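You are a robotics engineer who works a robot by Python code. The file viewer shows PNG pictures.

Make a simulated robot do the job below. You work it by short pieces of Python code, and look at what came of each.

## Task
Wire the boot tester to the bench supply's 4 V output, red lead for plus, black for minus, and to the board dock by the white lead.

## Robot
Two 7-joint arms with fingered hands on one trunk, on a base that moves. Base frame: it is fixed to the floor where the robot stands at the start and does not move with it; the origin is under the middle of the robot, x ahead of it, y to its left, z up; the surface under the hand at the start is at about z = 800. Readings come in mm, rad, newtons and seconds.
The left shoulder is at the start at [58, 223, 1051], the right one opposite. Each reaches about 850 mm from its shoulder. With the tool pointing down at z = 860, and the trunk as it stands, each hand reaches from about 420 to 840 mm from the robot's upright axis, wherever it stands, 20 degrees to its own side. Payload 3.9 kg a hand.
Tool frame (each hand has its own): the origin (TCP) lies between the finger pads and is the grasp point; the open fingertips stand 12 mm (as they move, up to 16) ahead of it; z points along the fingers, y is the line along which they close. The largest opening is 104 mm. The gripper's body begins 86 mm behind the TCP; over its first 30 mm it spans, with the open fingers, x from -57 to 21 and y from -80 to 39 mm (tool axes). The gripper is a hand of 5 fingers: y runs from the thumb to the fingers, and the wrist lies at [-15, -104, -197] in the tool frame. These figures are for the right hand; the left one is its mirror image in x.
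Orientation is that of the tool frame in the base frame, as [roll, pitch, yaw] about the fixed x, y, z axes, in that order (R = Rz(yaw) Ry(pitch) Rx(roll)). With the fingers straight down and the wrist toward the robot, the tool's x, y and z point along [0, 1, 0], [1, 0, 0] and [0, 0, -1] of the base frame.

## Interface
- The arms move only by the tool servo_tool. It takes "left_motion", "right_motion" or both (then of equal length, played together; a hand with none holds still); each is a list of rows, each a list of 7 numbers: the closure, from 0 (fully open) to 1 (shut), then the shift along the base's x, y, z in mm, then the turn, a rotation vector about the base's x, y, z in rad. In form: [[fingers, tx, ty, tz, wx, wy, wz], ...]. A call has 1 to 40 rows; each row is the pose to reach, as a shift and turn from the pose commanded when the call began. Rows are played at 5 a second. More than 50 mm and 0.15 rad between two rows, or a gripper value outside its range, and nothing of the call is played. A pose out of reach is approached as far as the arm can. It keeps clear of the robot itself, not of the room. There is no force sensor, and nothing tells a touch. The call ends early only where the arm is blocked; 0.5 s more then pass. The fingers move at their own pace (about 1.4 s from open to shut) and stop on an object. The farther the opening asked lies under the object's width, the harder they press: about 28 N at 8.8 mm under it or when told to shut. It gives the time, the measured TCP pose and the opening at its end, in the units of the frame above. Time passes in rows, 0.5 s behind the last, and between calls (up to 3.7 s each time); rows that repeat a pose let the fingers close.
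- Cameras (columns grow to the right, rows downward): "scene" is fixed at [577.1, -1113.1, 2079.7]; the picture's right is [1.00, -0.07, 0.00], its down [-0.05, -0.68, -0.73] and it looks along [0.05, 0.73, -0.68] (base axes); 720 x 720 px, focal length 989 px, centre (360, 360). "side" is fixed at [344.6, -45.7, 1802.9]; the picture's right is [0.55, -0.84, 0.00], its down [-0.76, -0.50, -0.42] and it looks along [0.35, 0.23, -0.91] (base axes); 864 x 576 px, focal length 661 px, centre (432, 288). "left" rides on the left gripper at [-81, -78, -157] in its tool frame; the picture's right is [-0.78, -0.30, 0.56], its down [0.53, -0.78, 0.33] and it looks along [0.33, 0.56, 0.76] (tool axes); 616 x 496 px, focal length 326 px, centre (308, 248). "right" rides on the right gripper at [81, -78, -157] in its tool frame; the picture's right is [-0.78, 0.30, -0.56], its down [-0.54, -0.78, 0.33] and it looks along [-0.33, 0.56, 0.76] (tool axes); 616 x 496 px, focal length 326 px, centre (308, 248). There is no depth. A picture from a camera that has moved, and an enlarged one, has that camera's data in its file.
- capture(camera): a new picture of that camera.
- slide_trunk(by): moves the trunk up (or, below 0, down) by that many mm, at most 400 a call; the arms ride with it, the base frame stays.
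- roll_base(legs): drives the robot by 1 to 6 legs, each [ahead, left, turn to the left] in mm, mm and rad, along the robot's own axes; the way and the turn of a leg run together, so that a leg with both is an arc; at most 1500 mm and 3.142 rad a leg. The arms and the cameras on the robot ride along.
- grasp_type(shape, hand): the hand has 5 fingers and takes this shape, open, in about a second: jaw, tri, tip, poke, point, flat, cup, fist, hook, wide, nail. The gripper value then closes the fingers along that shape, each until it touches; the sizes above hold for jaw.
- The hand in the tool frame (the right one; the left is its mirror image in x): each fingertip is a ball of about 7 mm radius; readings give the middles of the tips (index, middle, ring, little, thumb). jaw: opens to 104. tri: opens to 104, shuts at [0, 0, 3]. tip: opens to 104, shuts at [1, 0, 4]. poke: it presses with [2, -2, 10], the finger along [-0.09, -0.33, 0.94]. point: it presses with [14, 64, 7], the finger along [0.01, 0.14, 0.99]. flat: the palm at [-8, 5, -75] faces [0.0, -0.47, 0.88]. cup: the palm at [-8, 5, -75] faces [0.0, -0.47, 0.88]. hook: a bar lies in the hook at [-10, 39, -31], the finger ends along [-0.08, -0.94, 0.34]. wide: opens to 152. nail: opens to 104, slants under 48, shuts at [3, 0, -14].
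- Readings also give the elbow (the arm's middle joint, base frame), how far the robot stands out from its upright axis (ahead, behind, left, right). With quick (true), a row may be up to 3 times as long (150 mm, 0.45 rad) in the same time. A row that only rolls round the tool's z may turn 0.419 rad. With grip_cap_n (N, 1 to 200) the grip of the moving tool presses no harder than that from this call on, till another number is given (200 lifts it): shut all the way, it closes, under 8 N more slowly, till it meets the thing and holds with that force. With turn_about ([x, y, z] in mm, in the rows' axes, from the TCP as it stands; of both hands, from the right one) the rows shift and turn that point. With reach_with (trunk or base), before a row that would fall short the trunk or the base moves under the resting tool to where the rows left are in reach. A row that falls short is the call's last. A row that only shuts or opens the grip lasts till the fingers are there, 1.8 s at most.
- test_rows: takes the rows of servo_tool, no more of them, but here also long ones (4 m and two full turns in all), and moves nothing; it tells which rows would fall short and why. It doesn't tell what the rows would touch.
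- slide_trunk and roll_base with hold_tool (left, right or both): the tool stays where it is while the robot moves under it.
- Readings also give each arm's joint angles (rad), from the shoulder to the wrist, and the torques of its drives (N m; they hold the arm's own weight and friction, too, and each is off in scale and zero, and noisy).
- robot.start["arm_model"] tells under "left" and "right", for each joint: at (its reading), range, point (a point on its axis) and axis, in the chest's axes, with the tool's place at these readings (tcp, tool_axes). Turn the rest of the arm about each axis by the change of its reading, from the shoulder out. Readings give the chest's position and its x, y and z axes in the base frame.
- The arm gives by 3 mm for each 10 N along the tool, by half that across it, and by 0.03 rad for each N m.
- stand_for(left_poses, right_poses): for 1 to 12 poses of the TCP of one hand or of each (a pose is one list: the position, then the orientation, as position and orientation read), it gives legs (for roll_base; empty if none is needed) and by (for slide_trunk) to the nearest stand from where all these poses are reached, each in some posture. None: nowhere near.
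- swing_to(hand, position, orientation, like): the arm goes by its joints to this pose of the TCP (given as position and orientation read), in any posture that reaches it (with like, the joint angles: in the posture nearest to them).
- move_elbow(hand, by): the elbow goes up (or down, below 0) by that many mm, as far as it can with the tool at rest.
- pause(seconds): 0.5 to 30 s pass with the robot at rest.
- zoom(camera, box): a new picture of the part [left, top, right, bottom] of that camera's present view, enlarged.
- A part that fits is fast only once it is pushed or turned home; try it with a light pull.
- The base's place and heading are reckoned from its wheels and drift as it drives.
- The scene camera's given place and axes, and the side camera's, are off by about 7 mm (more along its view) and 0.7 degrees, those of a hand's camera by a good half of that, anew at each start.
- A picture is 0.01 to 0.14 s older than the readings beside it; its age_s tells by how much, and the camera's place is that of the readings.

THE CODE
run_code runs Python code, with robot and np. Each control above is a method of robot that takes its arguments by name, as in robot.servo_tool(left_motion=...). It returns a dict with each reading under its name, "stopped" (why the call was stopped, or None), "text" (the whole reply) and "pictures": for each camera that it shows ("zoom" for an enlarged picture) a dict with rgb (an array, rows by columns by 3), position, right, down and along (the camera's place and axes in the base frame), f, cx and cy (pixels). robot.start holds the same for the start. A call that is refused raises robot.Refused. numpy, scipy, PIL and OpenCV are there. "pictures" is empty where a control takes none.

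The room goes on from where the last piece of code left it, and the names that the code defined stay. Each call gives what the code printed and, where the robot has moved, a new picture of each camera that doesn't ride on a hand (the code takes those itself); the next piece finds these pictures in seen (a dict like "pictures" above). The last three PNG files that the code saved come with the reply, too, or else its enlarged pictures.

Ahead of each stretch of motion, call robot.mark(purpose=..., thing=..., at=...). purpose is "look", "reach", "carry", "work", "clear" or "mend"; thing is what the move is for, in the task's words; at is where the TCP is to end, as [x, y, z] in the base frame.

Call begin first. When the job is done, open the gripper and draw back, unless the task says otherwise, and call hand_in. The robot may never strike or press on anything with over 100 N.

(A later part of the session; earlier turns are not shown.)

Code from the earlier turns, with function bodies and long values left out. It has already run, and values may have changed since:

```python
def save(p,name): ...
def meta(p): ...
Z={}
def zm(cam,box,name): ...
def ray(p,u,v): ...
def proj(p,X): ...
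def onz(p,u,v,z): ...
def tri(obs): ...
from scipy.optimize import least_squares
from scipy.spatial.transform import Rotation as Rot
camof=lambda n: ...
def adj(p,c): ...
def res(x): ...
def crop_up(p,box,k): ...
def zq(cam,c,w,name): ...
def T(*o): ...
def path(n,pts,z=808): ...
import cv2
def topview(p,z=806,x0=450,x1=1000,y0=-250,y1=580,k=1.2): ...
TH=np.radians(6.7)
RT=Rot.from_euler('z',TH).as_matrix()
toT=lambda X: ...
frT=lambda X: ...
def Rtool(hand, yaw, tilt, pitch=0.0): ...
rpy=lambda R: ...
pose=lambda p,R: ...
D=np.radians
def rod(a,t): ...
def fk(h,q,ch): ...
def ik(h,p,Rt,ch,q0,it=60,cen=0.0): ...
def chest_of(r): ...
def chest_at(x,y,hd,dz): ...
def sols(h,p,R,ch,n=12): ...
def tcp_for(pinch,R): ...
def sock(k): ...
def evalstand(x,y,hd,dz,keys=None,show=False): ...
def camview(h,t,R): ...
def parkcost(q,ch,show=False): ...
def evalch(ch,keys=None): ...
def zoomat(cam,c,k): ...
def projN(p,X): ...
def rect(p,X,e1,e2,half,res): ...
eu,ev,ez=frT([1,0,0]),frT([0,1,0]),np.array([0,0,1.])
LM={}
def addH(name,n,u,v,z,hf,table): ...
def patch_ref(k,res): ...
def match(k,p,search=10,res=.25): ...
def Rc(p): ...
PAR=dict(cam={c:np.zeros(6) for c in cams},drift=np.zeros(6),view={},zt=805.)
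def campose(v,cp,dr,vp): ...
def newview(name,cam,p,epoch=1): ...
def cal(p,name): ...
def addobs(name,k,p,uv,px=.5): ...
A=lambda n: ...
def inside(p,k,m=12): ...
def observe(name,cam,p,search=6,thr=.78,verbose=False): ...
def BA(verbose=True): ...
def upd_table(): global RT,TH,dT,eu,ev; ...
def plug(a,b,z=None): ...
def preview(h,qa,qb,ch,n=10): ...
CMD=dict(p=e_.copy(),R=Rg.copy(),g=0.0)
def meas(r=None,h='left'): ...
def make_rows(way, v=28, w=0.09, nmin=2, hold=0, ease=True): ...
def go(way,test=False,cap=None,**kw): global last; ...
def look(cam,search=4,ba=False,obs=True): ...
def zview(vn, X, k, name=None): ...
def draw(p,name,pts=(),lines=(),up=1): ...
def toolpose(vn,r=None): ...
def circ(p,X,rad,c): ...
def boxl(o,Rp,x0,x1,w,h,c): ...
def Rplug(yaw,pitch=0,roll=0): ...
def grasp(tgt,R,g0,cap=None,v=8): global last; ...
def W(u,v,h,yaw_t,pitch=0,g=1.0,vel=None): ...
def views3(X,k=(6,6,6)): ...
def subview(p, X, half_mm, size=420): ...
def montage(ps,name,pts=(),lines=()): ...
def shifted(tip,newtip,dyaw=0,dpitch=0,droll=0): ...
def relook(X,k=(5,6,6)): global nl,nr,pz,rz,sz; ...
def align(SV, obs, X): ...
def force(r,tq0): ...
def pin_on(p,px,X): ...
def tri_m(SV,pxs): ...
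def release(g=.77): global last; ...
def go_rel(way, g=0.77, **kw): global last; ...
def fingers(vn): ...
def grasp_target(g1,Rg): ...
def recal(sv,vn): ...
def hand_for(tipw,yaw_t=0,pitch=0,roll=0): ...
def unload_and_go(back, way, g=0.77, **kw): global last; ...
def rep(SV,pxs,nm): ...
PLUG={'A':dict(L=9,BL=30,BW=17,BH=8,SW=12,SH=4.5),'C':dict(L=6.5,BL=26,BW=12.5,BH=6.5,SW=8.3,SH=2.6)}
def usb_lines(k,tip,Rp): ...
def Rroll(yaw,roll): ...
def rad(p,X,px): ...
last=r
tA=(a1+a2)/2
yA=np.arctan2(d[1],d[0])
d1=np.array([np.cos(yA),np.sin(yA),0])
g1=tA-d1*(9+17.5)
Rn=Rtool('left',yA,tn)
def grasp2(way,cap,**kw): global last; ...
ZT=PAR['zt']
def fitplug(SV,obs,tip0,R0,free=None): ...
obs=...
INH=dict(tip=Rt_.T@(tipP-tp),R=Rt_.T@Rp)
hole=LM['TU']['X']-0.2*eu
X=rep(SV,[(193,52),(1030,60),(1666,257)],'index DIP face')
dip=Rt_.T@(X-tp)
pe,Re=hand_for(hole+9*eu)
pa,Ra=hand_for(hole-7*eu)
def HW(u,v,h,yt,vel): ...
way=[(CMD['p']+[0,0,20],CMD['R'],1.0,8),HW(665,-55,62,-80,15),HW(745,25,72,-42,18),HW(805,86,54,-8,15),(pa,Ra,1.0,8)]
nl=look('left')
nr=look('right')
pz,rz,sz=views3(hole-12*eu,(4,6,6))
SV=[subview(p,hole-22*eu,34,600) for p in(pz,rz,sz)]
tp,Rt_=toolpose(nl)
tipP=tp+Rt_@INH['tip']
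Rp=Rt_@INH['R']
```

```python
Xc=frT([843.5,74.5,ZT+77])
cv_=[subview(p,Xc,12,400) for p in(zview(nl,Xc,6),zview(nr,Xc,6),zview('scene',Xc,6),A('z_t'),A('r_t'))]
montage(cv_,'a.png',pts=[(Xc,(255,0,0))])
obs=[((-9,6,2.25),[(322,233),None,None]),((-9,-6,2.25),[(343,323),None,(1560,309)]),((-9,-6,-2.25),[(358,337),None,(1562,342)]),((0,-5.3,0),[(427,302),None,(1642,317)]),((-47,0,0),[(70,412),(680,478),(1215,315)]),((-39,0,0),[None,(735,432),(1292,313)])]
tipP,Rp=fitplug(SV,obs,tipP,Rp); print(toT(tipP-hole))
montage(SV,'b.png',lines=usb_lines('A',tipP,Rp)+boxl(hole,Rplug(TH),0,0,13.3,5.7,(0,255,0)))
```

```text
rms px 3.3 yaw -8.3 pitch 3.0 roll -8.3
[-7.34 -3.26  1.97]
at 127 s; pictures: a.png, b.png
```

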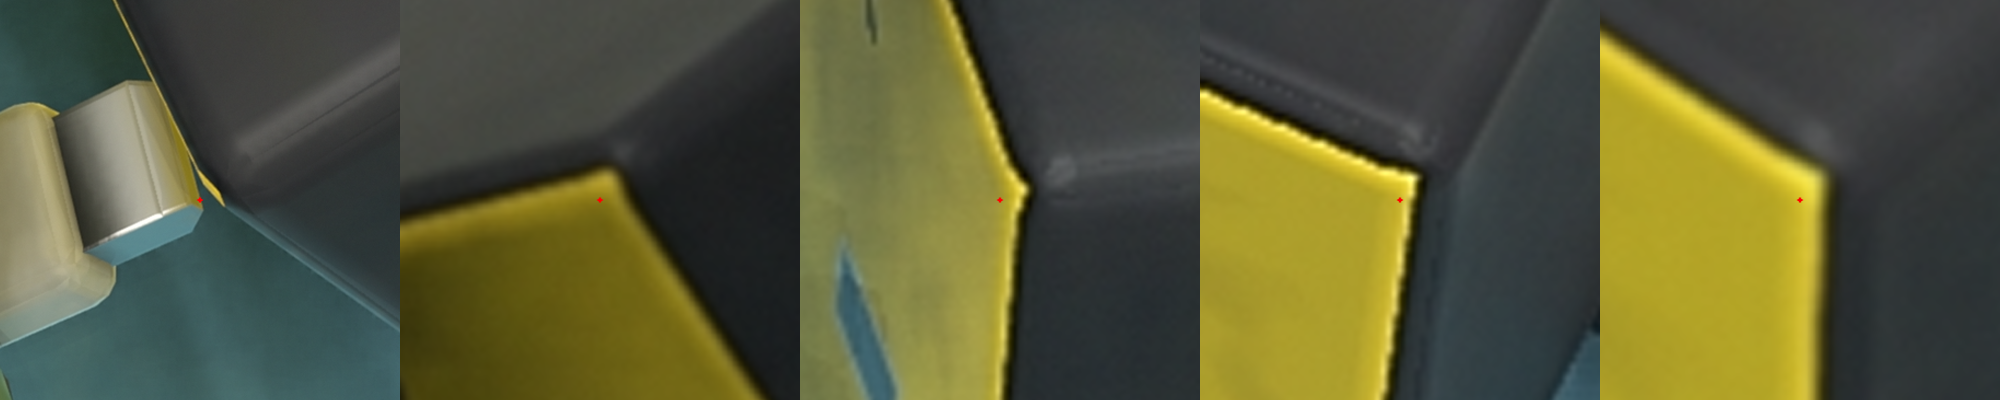

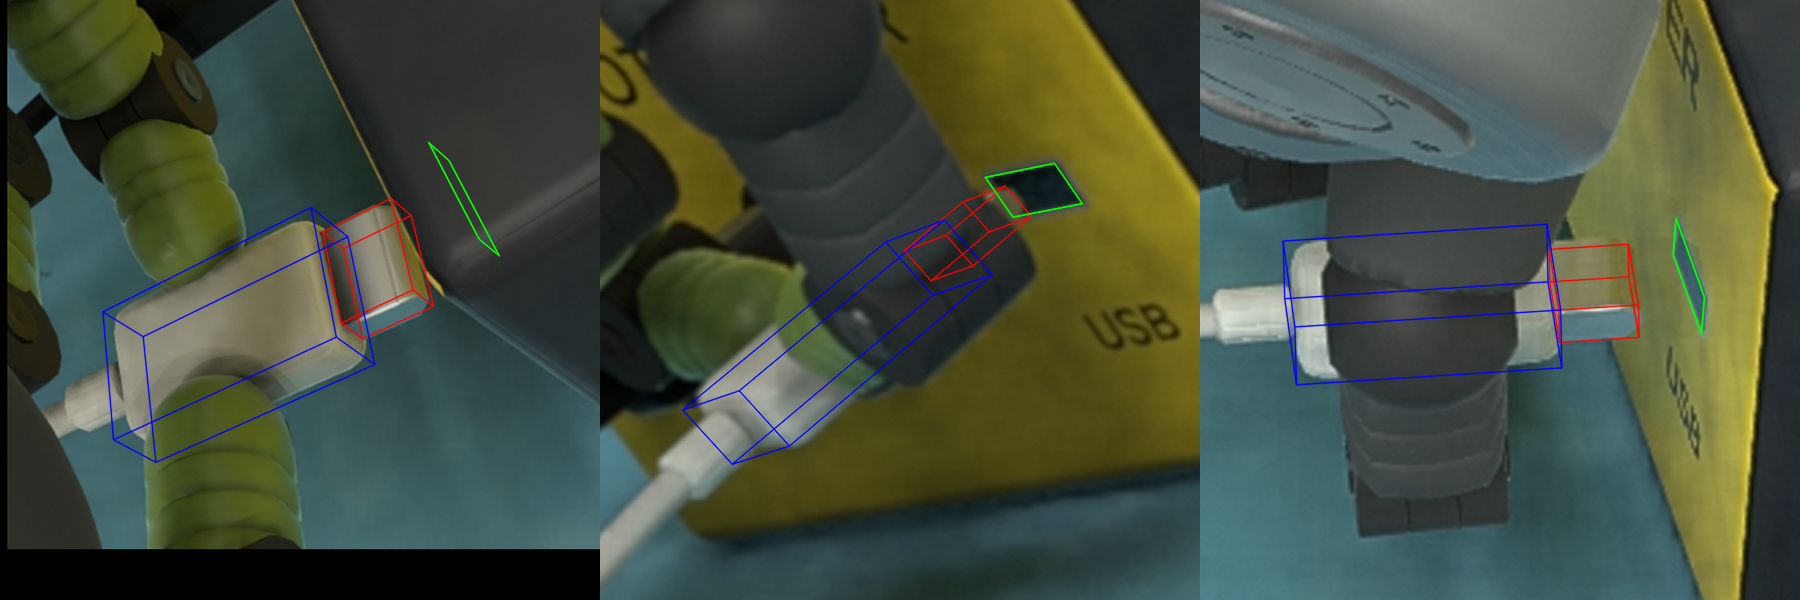

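```python
Cn,e=tri_m(cv_,[None,(612,170),(1029,187),(1419,177),(1827,177)]); print(toT(Cn)-[0,0,ZT],e, proj(cv_[0],Cn))
Xm=tipP-22*Rp[:,0]
def boost(p,g=.6):
    q=dict(p); q['rgb']=(255*(np.asarray(p['rgb'])/255.)**g).astype(np.uint8); return q
BV=[boost(subview(zview(v,Xm,k),Xm,31,900)) for v,k in((nl,4.2),(nr,6),('scene',6))]
for p,nm in zip(BV,'abc'): draw(p,nm+'.png')
```

```text
[845.    73.94  78.19] [0.1, 0.1, 0.2, 0.1] [216.86 189.32]
at 127 s; pictures: a.png, b.png, c.png
```

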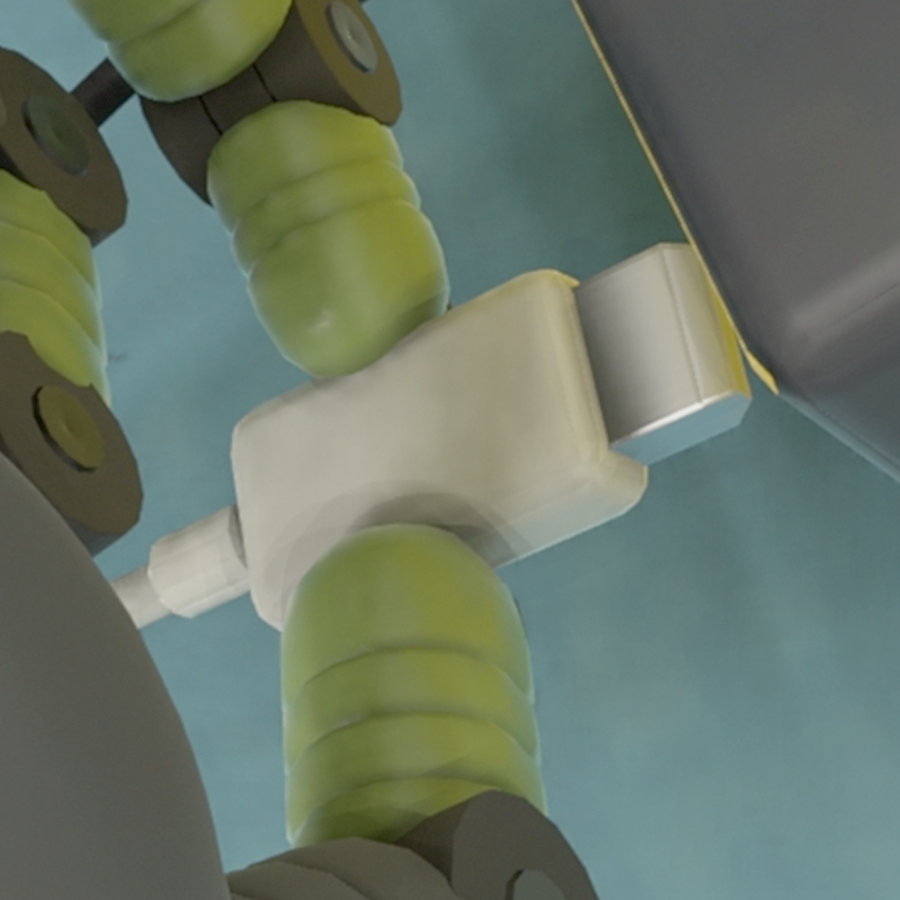

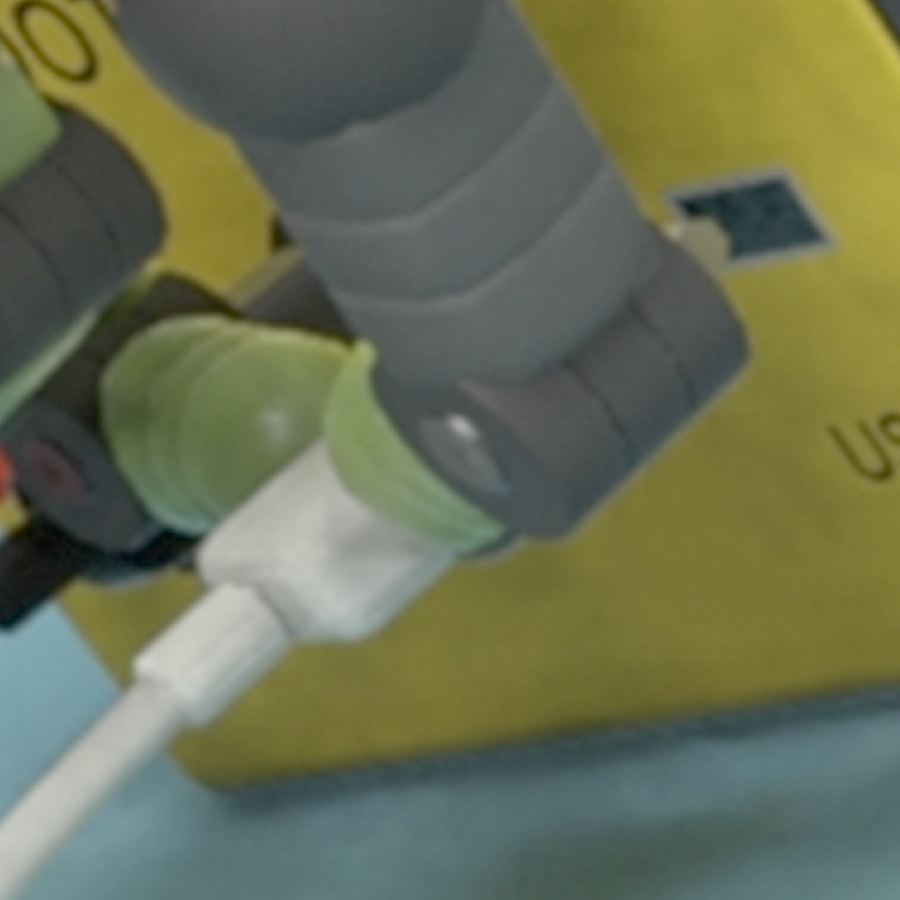

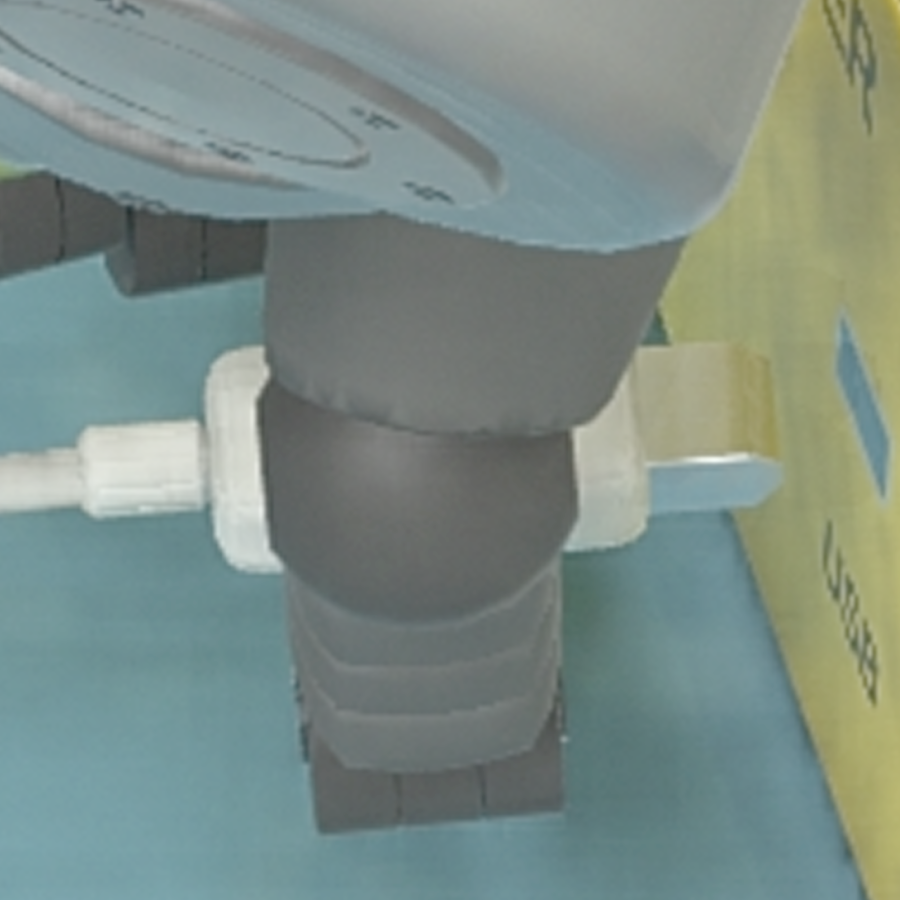

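```python
def fitplug2(SV,obs,tip0,R0,loff=None,lsig=5.,w=None,sig=(1.5,2.5,1.5)):
    w=SV[0]['rgb'].shape[1] if w is None else w; loff=np.zeros(2) if loff is None else np.array(loff)
    def f(x):
        R=R0@Rot.from_rotvec(x[3:6]).as_matrix(); r=list((x[6:8]-loff)/lsig)
        for m,pxs in obs:
            for i,px in enumerate(pxs):
                if px is not None: r+=list((proj(SV[i],tip0+x[:3]+R@np.array(m,float))+(x[6:8] if i==0 else 0)-[px[0]-w*i,px[1]])/sig[i])
        return np.array(r)
    s=least_squares(f,np.zeros(8),loss='soft_l1',f_scale=2,x_scale=[1,1,1,.03,.03,.03,10,10]); R=R0@Rot.from_rotvec(s.x[3:6]).as_matrix()
    sd=np.sqrt(np.diag(np.linalg.inv(s.jac.T@s.jac)))
    e=Rot.from_matrix(RT.T@R).as_euler('ZYX',degrees=True); print('rms',np.sqrt(np.mean(s.fun**2)).round(1),'yaw %.1f pitch %.1f roll %.1f'%(e[0],-e[1],e[2]),'loff',s.x[6:8],'sd',sd[:3],np.degrees(sd[3:6]))
    return tip0+s.x[:3],R,s.x[6:8]
obs=[((-9,6,2.25),[(577,287),None,None]),((-9,-6,2.25),[(610,446),None,(646,466)]),((-9,-6,-2.25),[None,None,(650,514)]),
((-2.5,6,2.25),[(662,244),None,(728,342)]),((-2.5,-6,2.25),[(703,401),None,(745,456)]),((-2.5,-6,-2.25),[(738,425),None,(748,507)]),
((0,-5,1.2),[(737,392),(708,219),(778,462)]),((0,-5,-1.2),[(752,400),(730,243),(781,485)]),((-47,0,0),[(168,582),(165,690),(87,474)]),((-39,0,0),[None,None,(205,466)])]
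lo=np.array([777,393])-proj(BV[0],Cn); print(lo)
tipP,Rp,lo2=fitplug2(BV,obs,tipP,Rp,lo,w=0); print(toT(tipP-hole))
q0=dict(BV[0]); q0['cx']+=lo2[0]; q0['cy']+=lo2[1]
def shell(tip,Rp,L,W,H,t,c):
    Ls=boxl(tip,Rp,-L,-t,W,H,(255,0,0))+boxl(tip,Rp,0,0,W-2*c,H-2*c,(255,0,255)); return Ls+[(tip,tip-60*Rp[:,0],(0,0,255))]
montage([subview(p,Xm,31,600) for p in(q0,BV[1],BV[2])],'a.png',lines=shell(tipP,Rp,9,12,4.5,2.5,1)+usb_lines('A',tipP,Rp)[12:]+boxl(hole,Rplug(TH),0,0,13.3,5.7,(0,255,0)))
```

```text
[ 8.53 19.13]
rms 2.3 yaw -8.9 pitch 4.2 roll -2.9 loff [ 6.34 -2.03] sd [0.06 0.19 0.17] [0.78 0.27 0.22]
[-7.31 -3.92  3.08]
at 127 s; pictures: a.png
```

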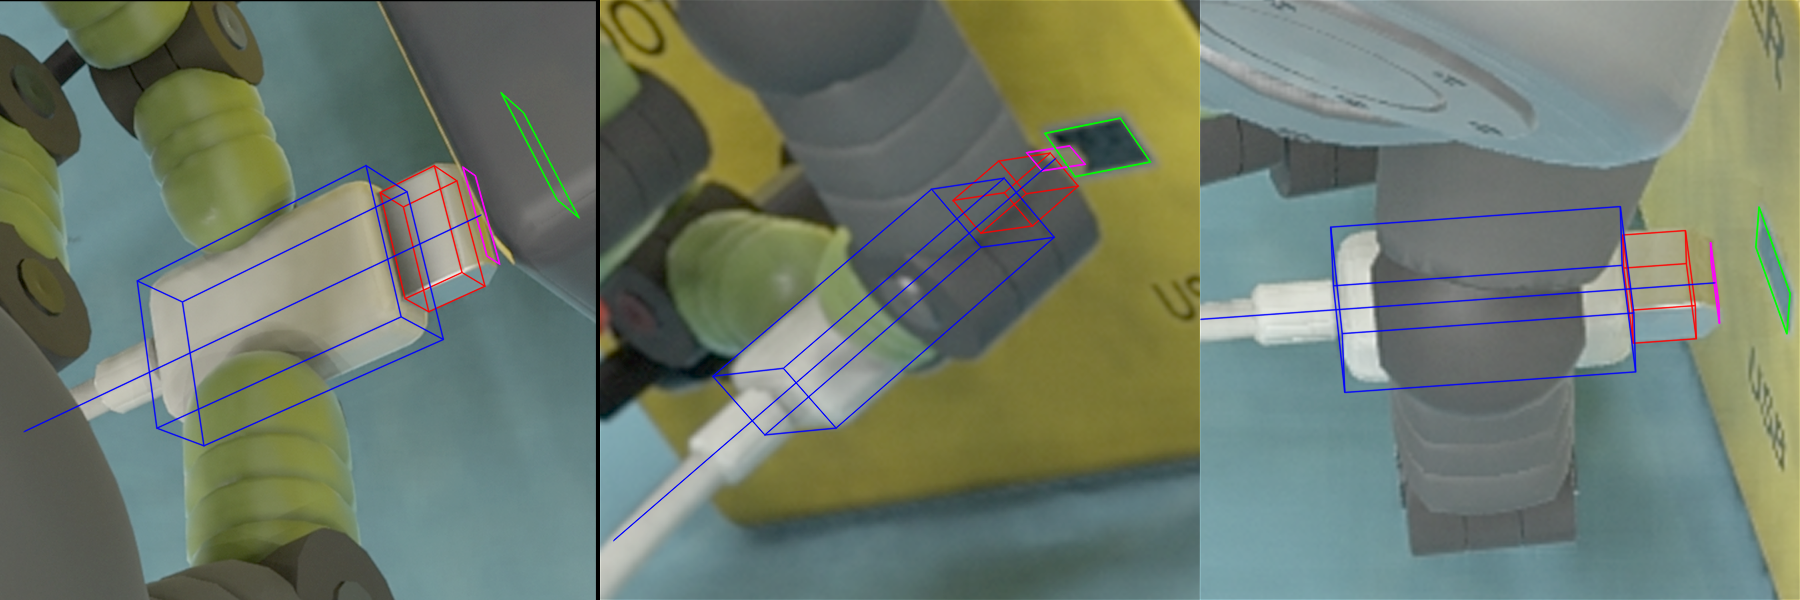

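```python
tipE=tipP+0.5*ev-0.4*ez
p_,R_=shifted(tipE,hole-3.0*eu,9.2,-4.5,2.5)
tp,Rt_=toolpose(nl); INH=dict(tip=Rt_.T@(tipE-tp),R=Rt_.T@Rp)
go([(p_,R_,1.0)],v=3,w=.05,nmin=4,hold=1); tq0=np.array(last['left_joint torques'])
nl=look('left'); nr=look('right'); BA(False)
Xm=hole-24*eu
BV=[boost(subview(zview(v,Xm,k),Xm,31,900)) for v,k in((nl,4.2),(nr,6),('scene',6))]
tp,Rt_=toolpose(nl); tipP=tp+Rt_@INH['tip']; Rp=Rt_@INH['R']; print(toT(tipP-hole))
for p,nm in zip(BV,'abc'): draw(p,nm+'.png',lines=boxl(hole,Rplug(TH),0,0,13.3,5.7,(0,255,0))+[(hole,hole-60*eu,(0,255,0))],pts=[(Cn,(255,0,0))])
```

```text
7 rows; t 128.9 stopped None | pos [793.6 188.7 831.7] err(table) [-0.42 -1.32 -1.16] rot err deg [ 0.03 -0.08  0.11] open 10.5
  q [1.435, 0.248, -1.689, 0.621, -2.185, 1.665, -1.103] elbow [ 526.   49. 1096.] tips [-6.3, 11.5, -13.0] [-3.6, -14.6, -15.5] tq [19.35, -0.91, 2.19, 0.34, -0.67, 0.17, -0.14]
Lv61 landmarks 3
Rv62 landmarks 19
[-2.53 -1.74 -1.67]
at 129 s; pictures: scene, side, a.png, b.png, c.png
```

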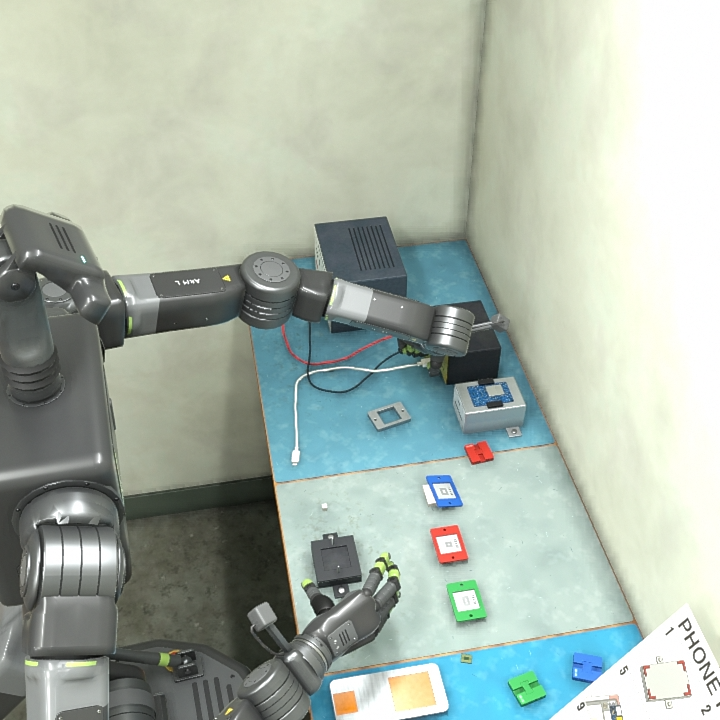

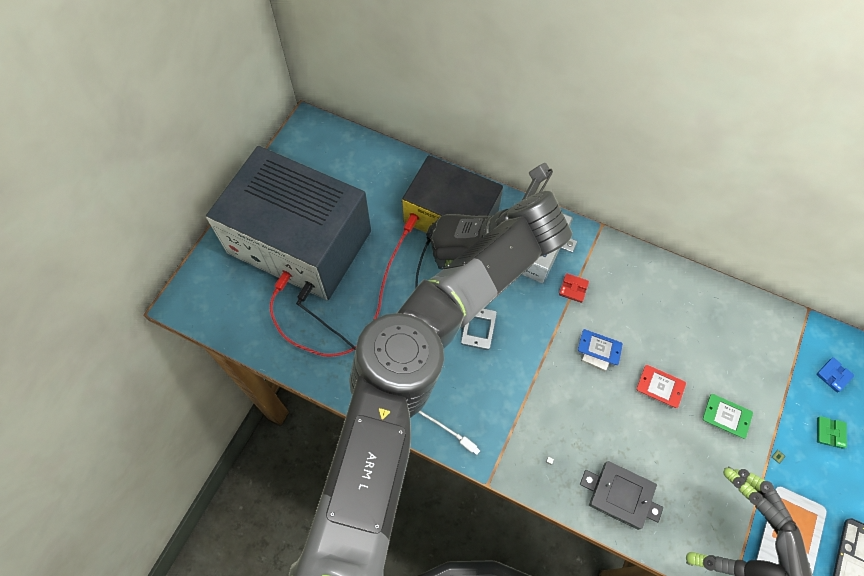

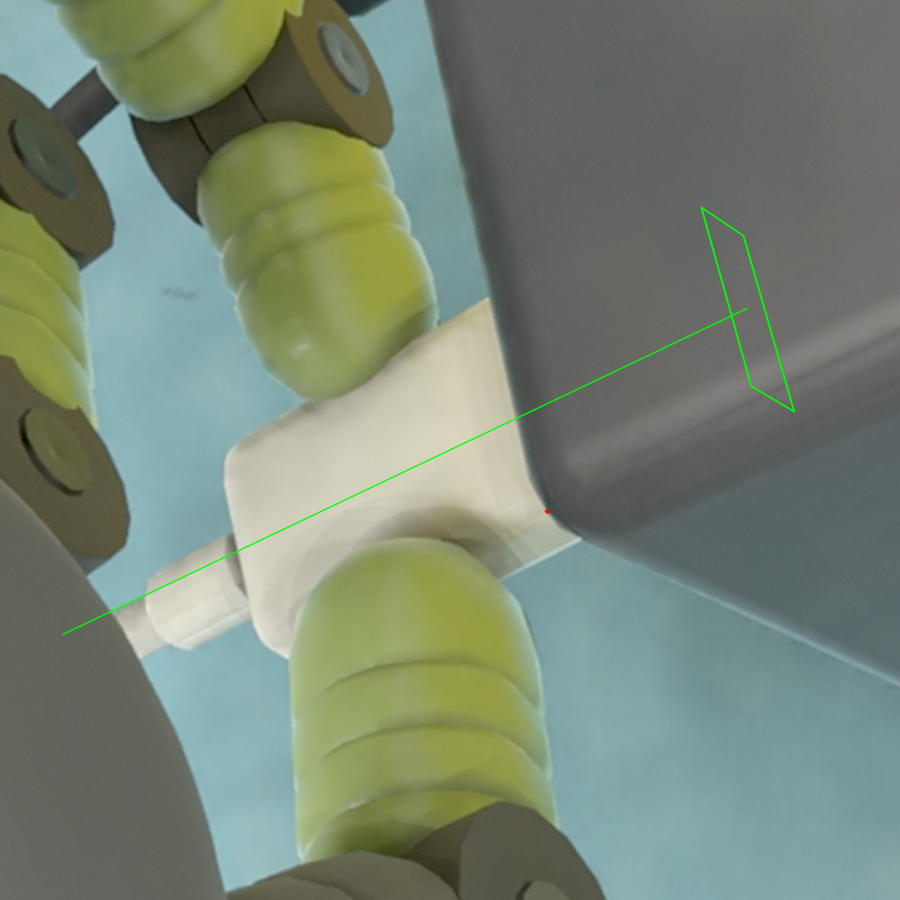

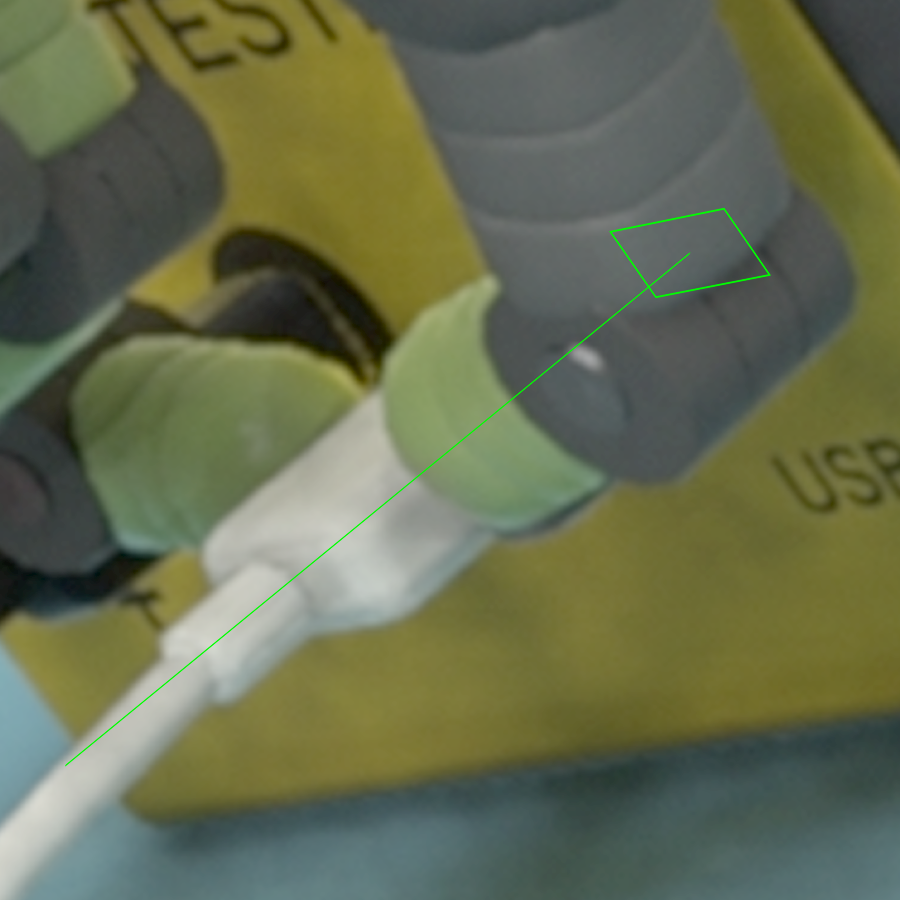

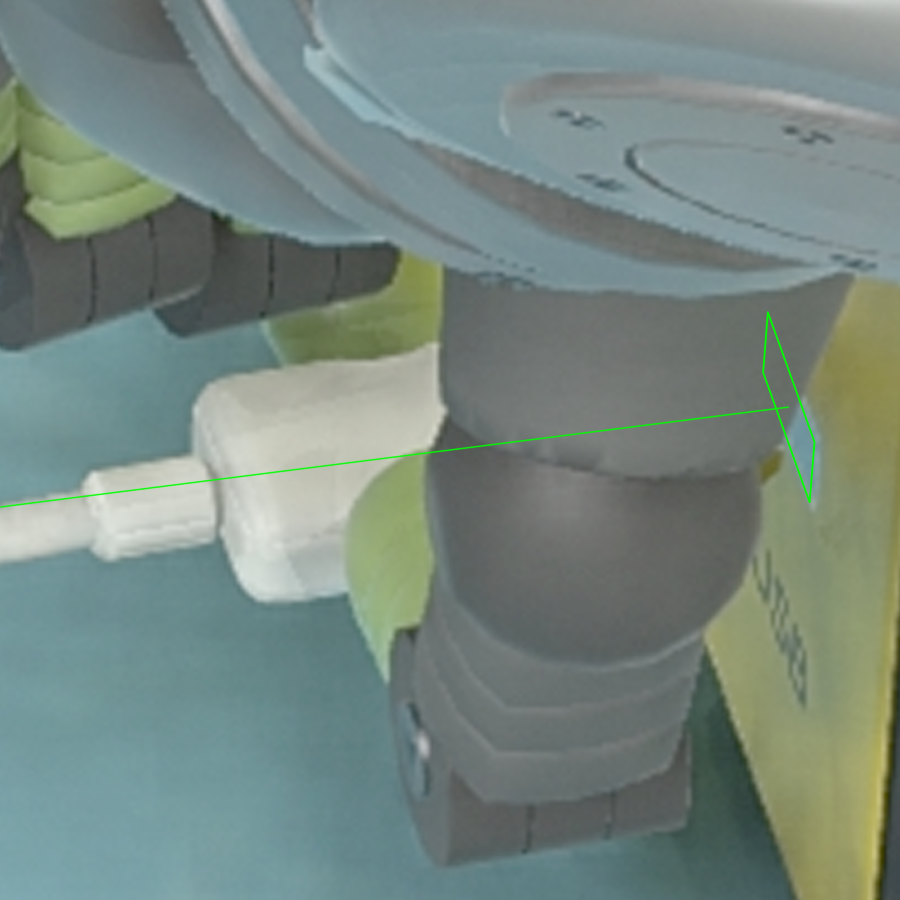

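```python
def refine(p,px,rad=7):
    im=cv2.GaussianBlur(np.asarray(p['rgb']).astype(np.float32),(0,0),1.5); gx=cv2.Sobel(im,cv2.CV_32F,1,0); gy=cv2.Sobel(im,cv2.CV_32F,0,1)
    x,y=int(px[0]),int(px[1]); sl=(slice(y-6,y+7),slice(x-6,x+7))
    M=np.array([[(gx[sl]**2).sum(),(gx[sl]*gy[sl]).sum()],[(gx[sl]*gy[sl]).sum(),(gy[sl]**2).sum()]]); nn=np.linalg.eigh(M)[1][:,1]; tt=np.array([-nn[1],nn[0]])
    s=np.arange(-rad,rad+.01,.25); Q=np.array(px)-.5+s[:,None,None]*nn+np.arange(-5,6)[None,:,None]*tt
    g=lambda a:cv2.remap(a,Q[...,0].astype(np.float32),Q[...,1].astype(np.float32),cv2.INTER_LINEAR)
    m=np.linalg.norm((g(gx)*nn[0]+g(gy)*nn[1]).mean(1),axis=1); return np.array(px)+s[m.argmax()]*nn
def sdf_box(P,c,h,r):
    q=np.abs(P-c)-(h-r); return np.linalg.norm(np.maximum(q,0),axis=-1)+np.minimum(q.max(-1),0)-r
def silfit(BV,pts,tip0,R0,m,lsig=.5,lo=(0,0),fix=None):
    rays=[(i,part,refine(BV[i],px)) for i,part,pxs in pts for px in pxs]
    O=np.array([ray(BV[i],*px)[0] for i,_,px in rays]);Dd=np.array([ray(BV[i],*px)[1] for i,_,px in rays]); isl=np.array([i==0 for i,_,_ in rays]); isb=np.array([p=='b' for _,p,_ in rays])
    t0_=((tip0-25*R0[:,0]-O)*Dd).sum(1); sg=np.array([[.1,.18,.12,.12][i] for i,_,_ in rays])
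    dims0=np.array([m['BL'],m['BW'],m['BH'],m.get('r',2.),m.get('Rr',3.1)])
    def f(x):
        R=R0@Rot.from_rotvec(x[3:6]).as_matrix(); BL,BW,BH,rr,Rr=dims0+x[8:]; Oo=O+isl[:,None]*(x[6]*BV[0]['right']+x[7]*BV[0]['down'])
        o=(Oo-tip0-x[:3])@R; d=Dd@R
        F=lambda t:sdf_box(o+d*t[:,None],np.array([-m['L']-BL/2,0,0]),np.array([BL,BW,BH])/2,rr)
        a,b=t0_-40,t0_+40
        for _ in range(45):
            c,e=a+(b-a)*.382,a+(b-a)*.618; k=F(c)<F(e); b=np.where(k,e,b); a=np.where(k,a,c)
        rb=F((a+b)/2); nn=np.cross(d,[1,0,0]); nn/=np.linalg.norm(nn,axis=1)[:,None]; rc=np.abs((o*nn).sum(1))-Rr
        return np.r_[np.where(isb,rb,rc)/sg,(x[6:8]-lo)/lsig,x[8:]/[.15,.4,.4,.4,.3],x[3]/.06]
    s=least_squares(f,np.zeros(13),loss='soft_l1',f_scale=1.5,x_scale=[1,1,1,.03,.03,.03]+[1]*7,diff_step=None,jac='3-point'); R=R0@Rot.from_rotvec(s.x[3:6]).as_matrix()
    sd=np.sqrt(np.diag(np.linalg.inv(s.jac.T@s.jac))); e=Rot.from_matrix(RT.T@R).as_euler('ZYX',degrees=True)
    print('rms',np.sqrt(np.mean(s.fun**2)).round(2),'yaw %.1f pitch %.1f roll %.1f'%(e[0],-e[1],e[2]),'left off',s.x[6:8],'dims',dims0+s.x[8:],'sd',sd[:3],np.degrees(sd[3:6])); print(s.fun[:len(rays)].round(1))
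    return tip0+s.x[:3],R,s.x[6:8]
pts=[(0,'b',[(260,428),(295,411),(448,323),(480,303),(226,490),(230,520),(253,610),(262,638),(515,570),(565,547)]),(0,'r',[(170,567),(215,543),(200,645),(240,626)]),
(1,'b',[(225,532),(290,478),(365,406),(415,603),(475,549),(335,632),(370,626)]),(1,'r',[(185,617),(230,580),(250,686),(295,647)]),
(2,'b',[(260,368),(290,365),(380,353),(420,346),(280,602),(330,597),(194,425),(232,560)]),(2,'r',[(115,468),(175,459),(125,557),(195,548)])]
tipP,Rp,lo=silfit(BV,pts,tipP,Rp,PLUG['A']); print(toT(tipP-hole))
montage([subview(p,Xm,31,600) for p in BV],'a.png',lines=shell(tipP,Rp,9,12,4.5,2.5,1)+usb_lines('A',tipP,Rp)[12:]+boxl(hole,Rplug(TH),0,0,13.3,5.7,(0,255,0)))
sv=boost(subview(zview('scene',hole,6),hole-3*ev,9,500)); montage([sv],'b.png'); montage([sv],'c.png',lines=shell(tipP,Rp,9,12,4.5,2.5,1)+boxl(hole,Rplug(TH),0,0,13.3,5.7,(0,255,0)))
print(robot.test_rows(left_motion=[[1.0,*[float(v) for v in eu*s_],0,0,0] for s_ in(5,10,15,20,25,30)])['text'][:400])
```

```text
rms 0.91 yaw 2.8 pitch 0.2 roll 2.4 left off [ 0.09 -0.09] dims [30.   16.47  8.67  2.34  3.05] sd [0.19 0.29 0.38] [1.29 0.58 0.41]
[ 0.1 -1.1  0.4  1.2 -0.   0.1  0.6 -0.6 -1.   1.7 -0.6 -0.6 -0.7  0.   0.1 -0.   1.5  0.4  0.3  0.5  0.4  0.6 -0.   0.   0.2  0.5  0.8 -3.6 -1.1 -1.9  0.1
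 -0.1 -0.2  0.4  0.2  0.1  0.7]
[-1.92  0.27  0.07]
left hand would fall short: row 5, 6 (row 5: the arm is stretched; short by 6.0 mm and 0.0 rad; the last pose is in reach with the trunk moved by -150.0 mm; with reach_with the robot looks for a place from which the rows are in reach)
left fingertips at the last pose, as now bent (base frame): [[827.0, 205.0, 847.0], [818.0, 185.0, 891.0], [803.0, 178.0, 898.0], [791.0, 175.0, 904.0], [830.0, 179.
at 129 s; pictures: scene, side, a.png, b.png, c.png
```

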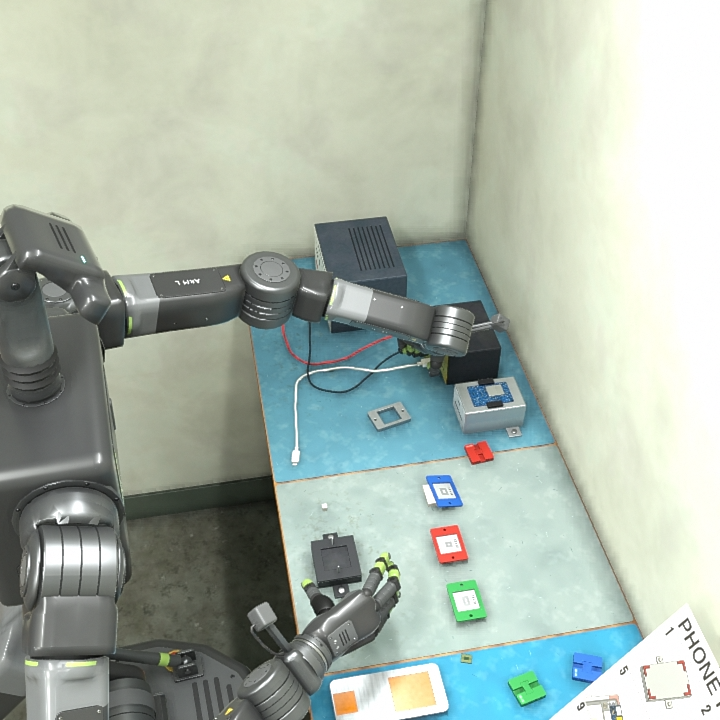

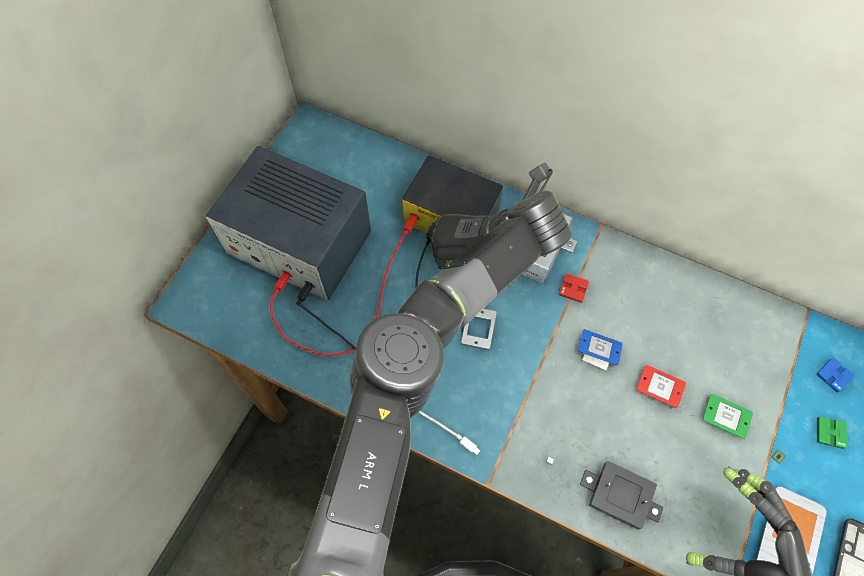

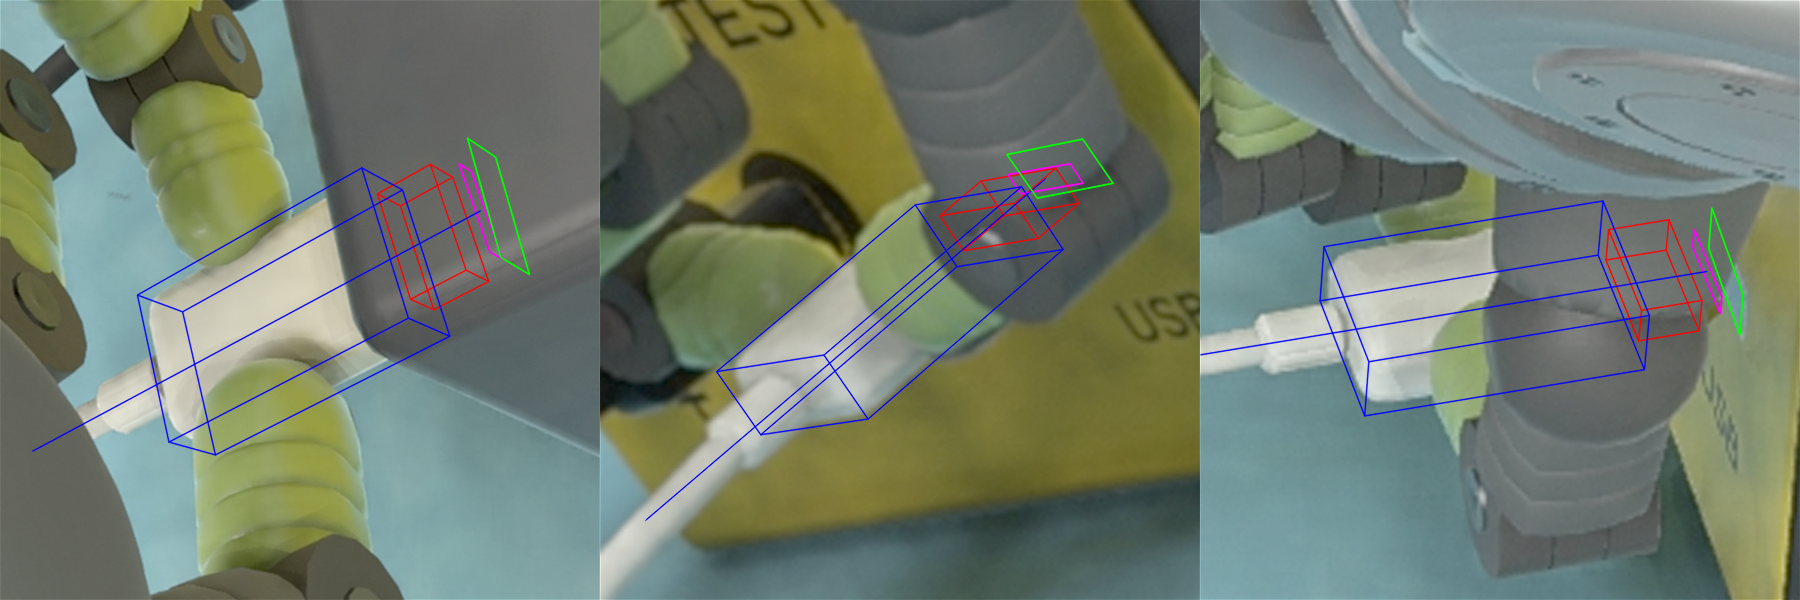

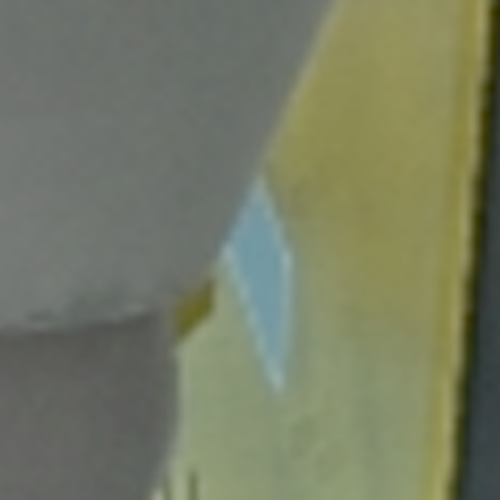

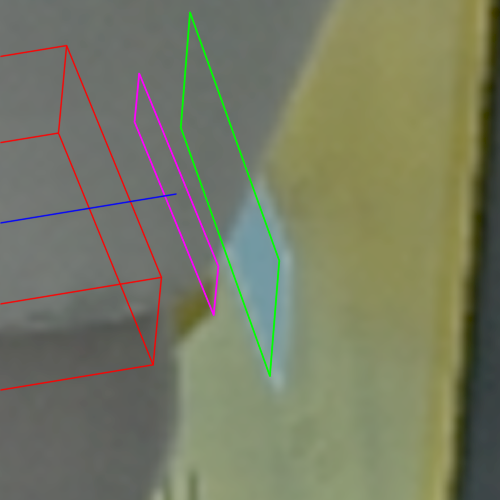

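```python
tp,Rt_=toolpose(nl); INH=dict(tip=Rt_.T@(tipP-tp),R=Rt_.T@Rp); print(INH['tip'])
p1,R1=shifted(tipP,hole-0.3*eu+0.1*ev,-1.3,0,-0.7)
p2,R2=shifted(tipP,hole+4*eu+0.1*ev,-2.3,0,-1.2)
p3=p2+eu*(5+4.5)-0.8*ev
robot.mark(purpose='work',thing='white wide plug into the tester USB socket',at=[float(v) for v in p2+5*eu])
way=[(p1,R1,1.0,1.0),(p2,R2,1.0,1.5),(p3,R2,1.0,2.2)]
go(way,test=True,hold=1); go(way,hold=1); print(force(last,tq0))
nl=look('left',obs=False); nr=look('right',obs=False)
Xm=hole-18*eu
BV=[boost(subview(zview(v,Xm,k),Xm,31,600)) for v,k in((nl,4.2),(nr,6),('scene',6))]
montage(BV,'a.png',lines=usb_lines('A',hole+9*eu,Rplug(TH))[12:]+[(hole,hole-60*eu,(0,255,0))])
```

```text
[-30.95  -2.64 -11.97]
12 rows: every row is in reach
left fingertips at the last pose, as now bent (base frame): [[813.0, 204.0, 846.0], [803.0, 185.0, 891.0], [787.0, 179.0, 898.0], [776.0, 176.0, 904.0], [815.0, 178.0, 847.0]]
12 rows; t 131.8 stopped None | pos [806.9 191.3 834.1] err(table) [-2.31 -0.28  1.29] rot err deg [ 0.27 -0.19  0.25] open 10.7
  q [1.433, 0.19, -1.688, 0.487, -2.18, 1.597, -1.197] elbow [ 533.   31. 1092.] tips [-6.3, 11.5, -13.0] [-3.6, -14.6, -15.5] tq [21.32, -2.37, 1.8, 0.7, -1.18, -1.67, 0.16]
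(array([ 8.5 ,  0.31, -1.29]), array([-0.01, -0.44, -0.82,  0.05, -0.02, -0.  , -0.01]))
at 132 s; pictures: scene, side, a.png
```

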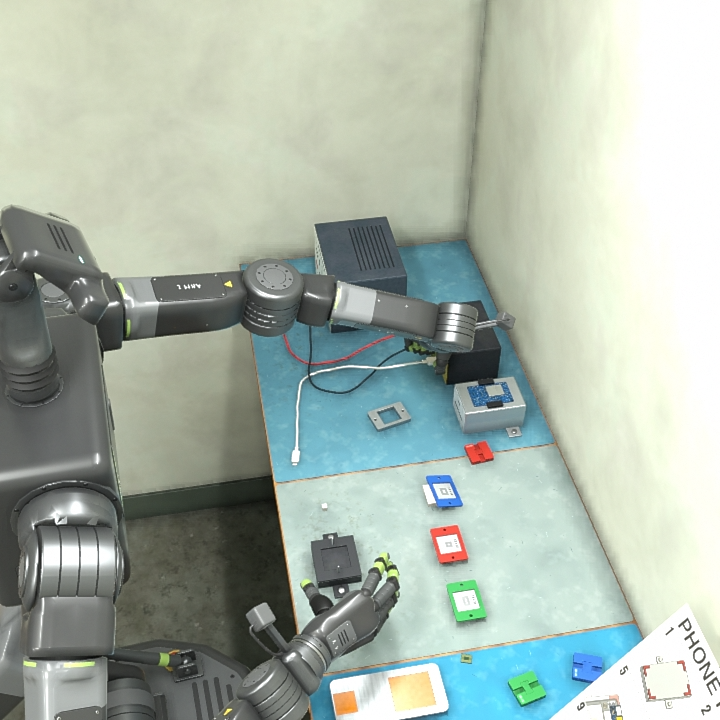

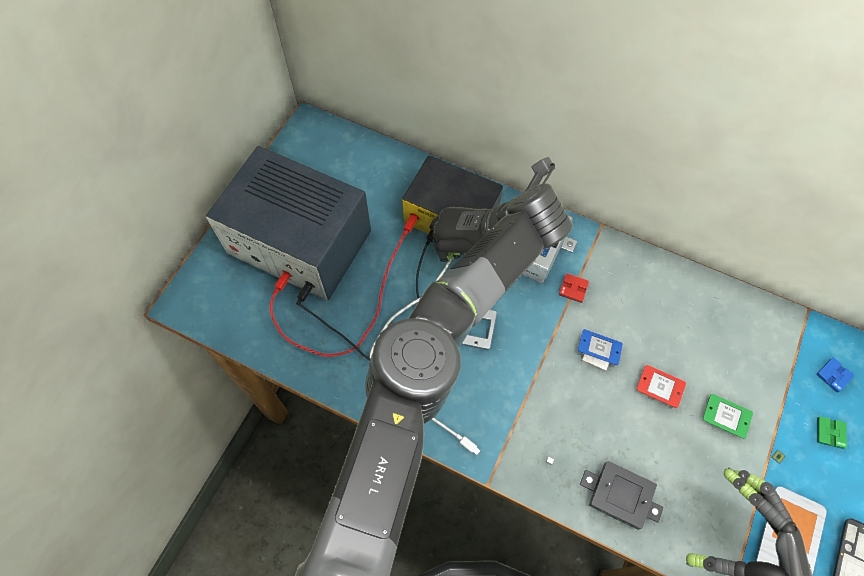

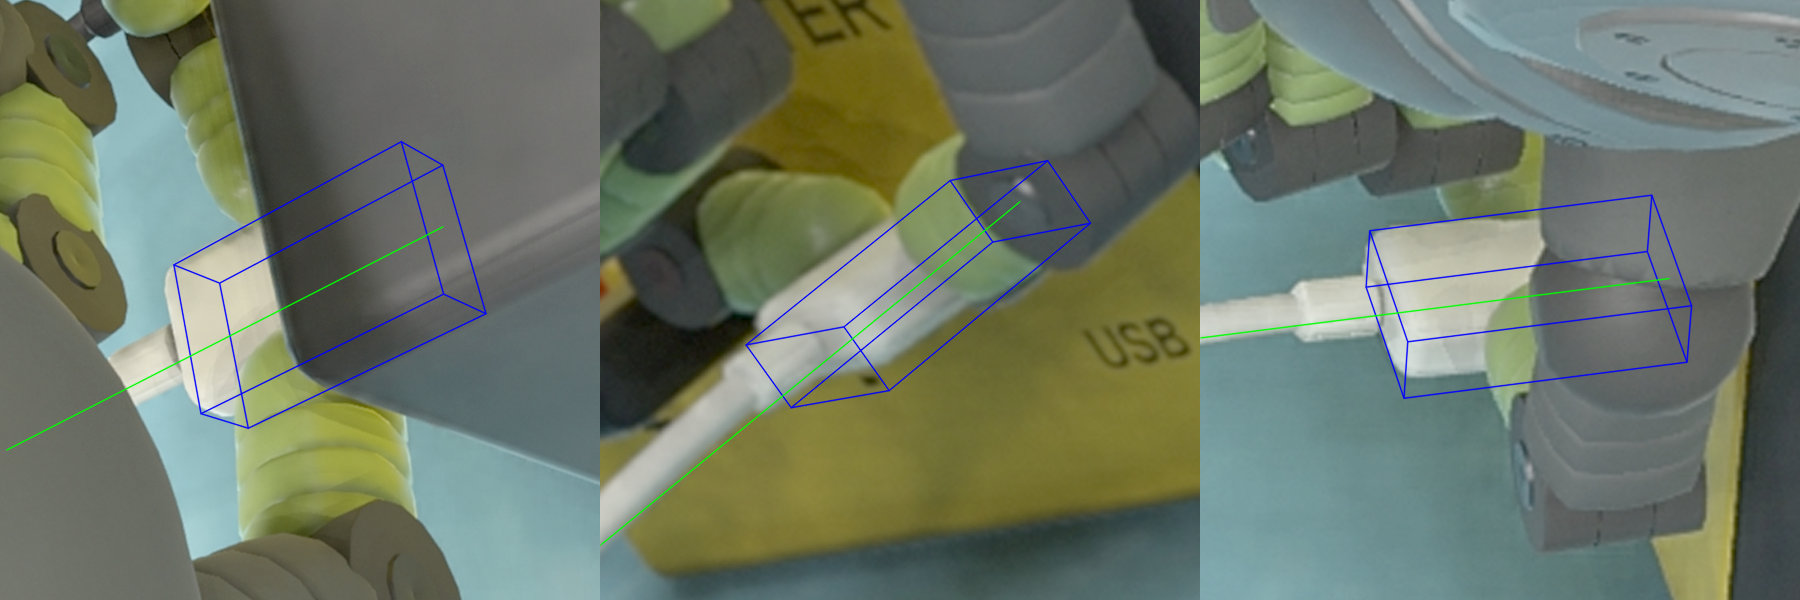

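```python
print(observe(nl,'left',Z[nl],4),observe(nr,'right',Z[nr],4)); BA(False)
BV=[cal(BV[0],nl),cal(BV[1],nr),cal(BV[2],'scene')]
mA=dict(PLUG['A']); mA.update(BW=16.5,BH=8.5,r=2.3)
pts=[(0,'b',[(190,256),(230,231),(166,300),(184,385)]),(0,'r',[(125,345),(155,329),(145,398),(170,385)]),
(1,'b',[(180,290),(230,255),(280,224),(300,357),(345,322),(250,370)]),(1,'r',[(140,347),(180,386)]),
(2,'b',[(200,227),(240,222),(320,222),(220,376),(270,372),(165,265),(190,355)]),(2,'r',[(115,280),(150,276),(120,339),(160,334)])]
tipP,Rp,lo=silfit(BV,pts,hole+8.5*eu,Rplug(TH,D(-2)),mA,lsig=1.0); print(toT(tipP-9*Rp[:,0]-hole))
montage(BV,'a.png',lines=usb_lines('A',tipP,Rp)[12:])
```

```text
1 19
rms 1.61 yaw 2.3 pitch -5.7 roll 0.1 left off [0.02 0.49] dims [30.   16.37  9.02  2.46  3.02] sd [0.21 0.4  0.39] [1.45 0.65 0.65]
[ 1.1 -0.4 -0.3  0.3 -0.6 -0.3 -0.4 -0.  -0.5  0.4  1.   0.8  0.2  1.3 -0.2 -8.3  0.5  0.3 -2.9 -0.6 -0.5  0.4 -0.7  0.2  0.6  1.5  0.9]
[-1.36 -0.2  -0.09]
at 132 s; pictures: a.png
```

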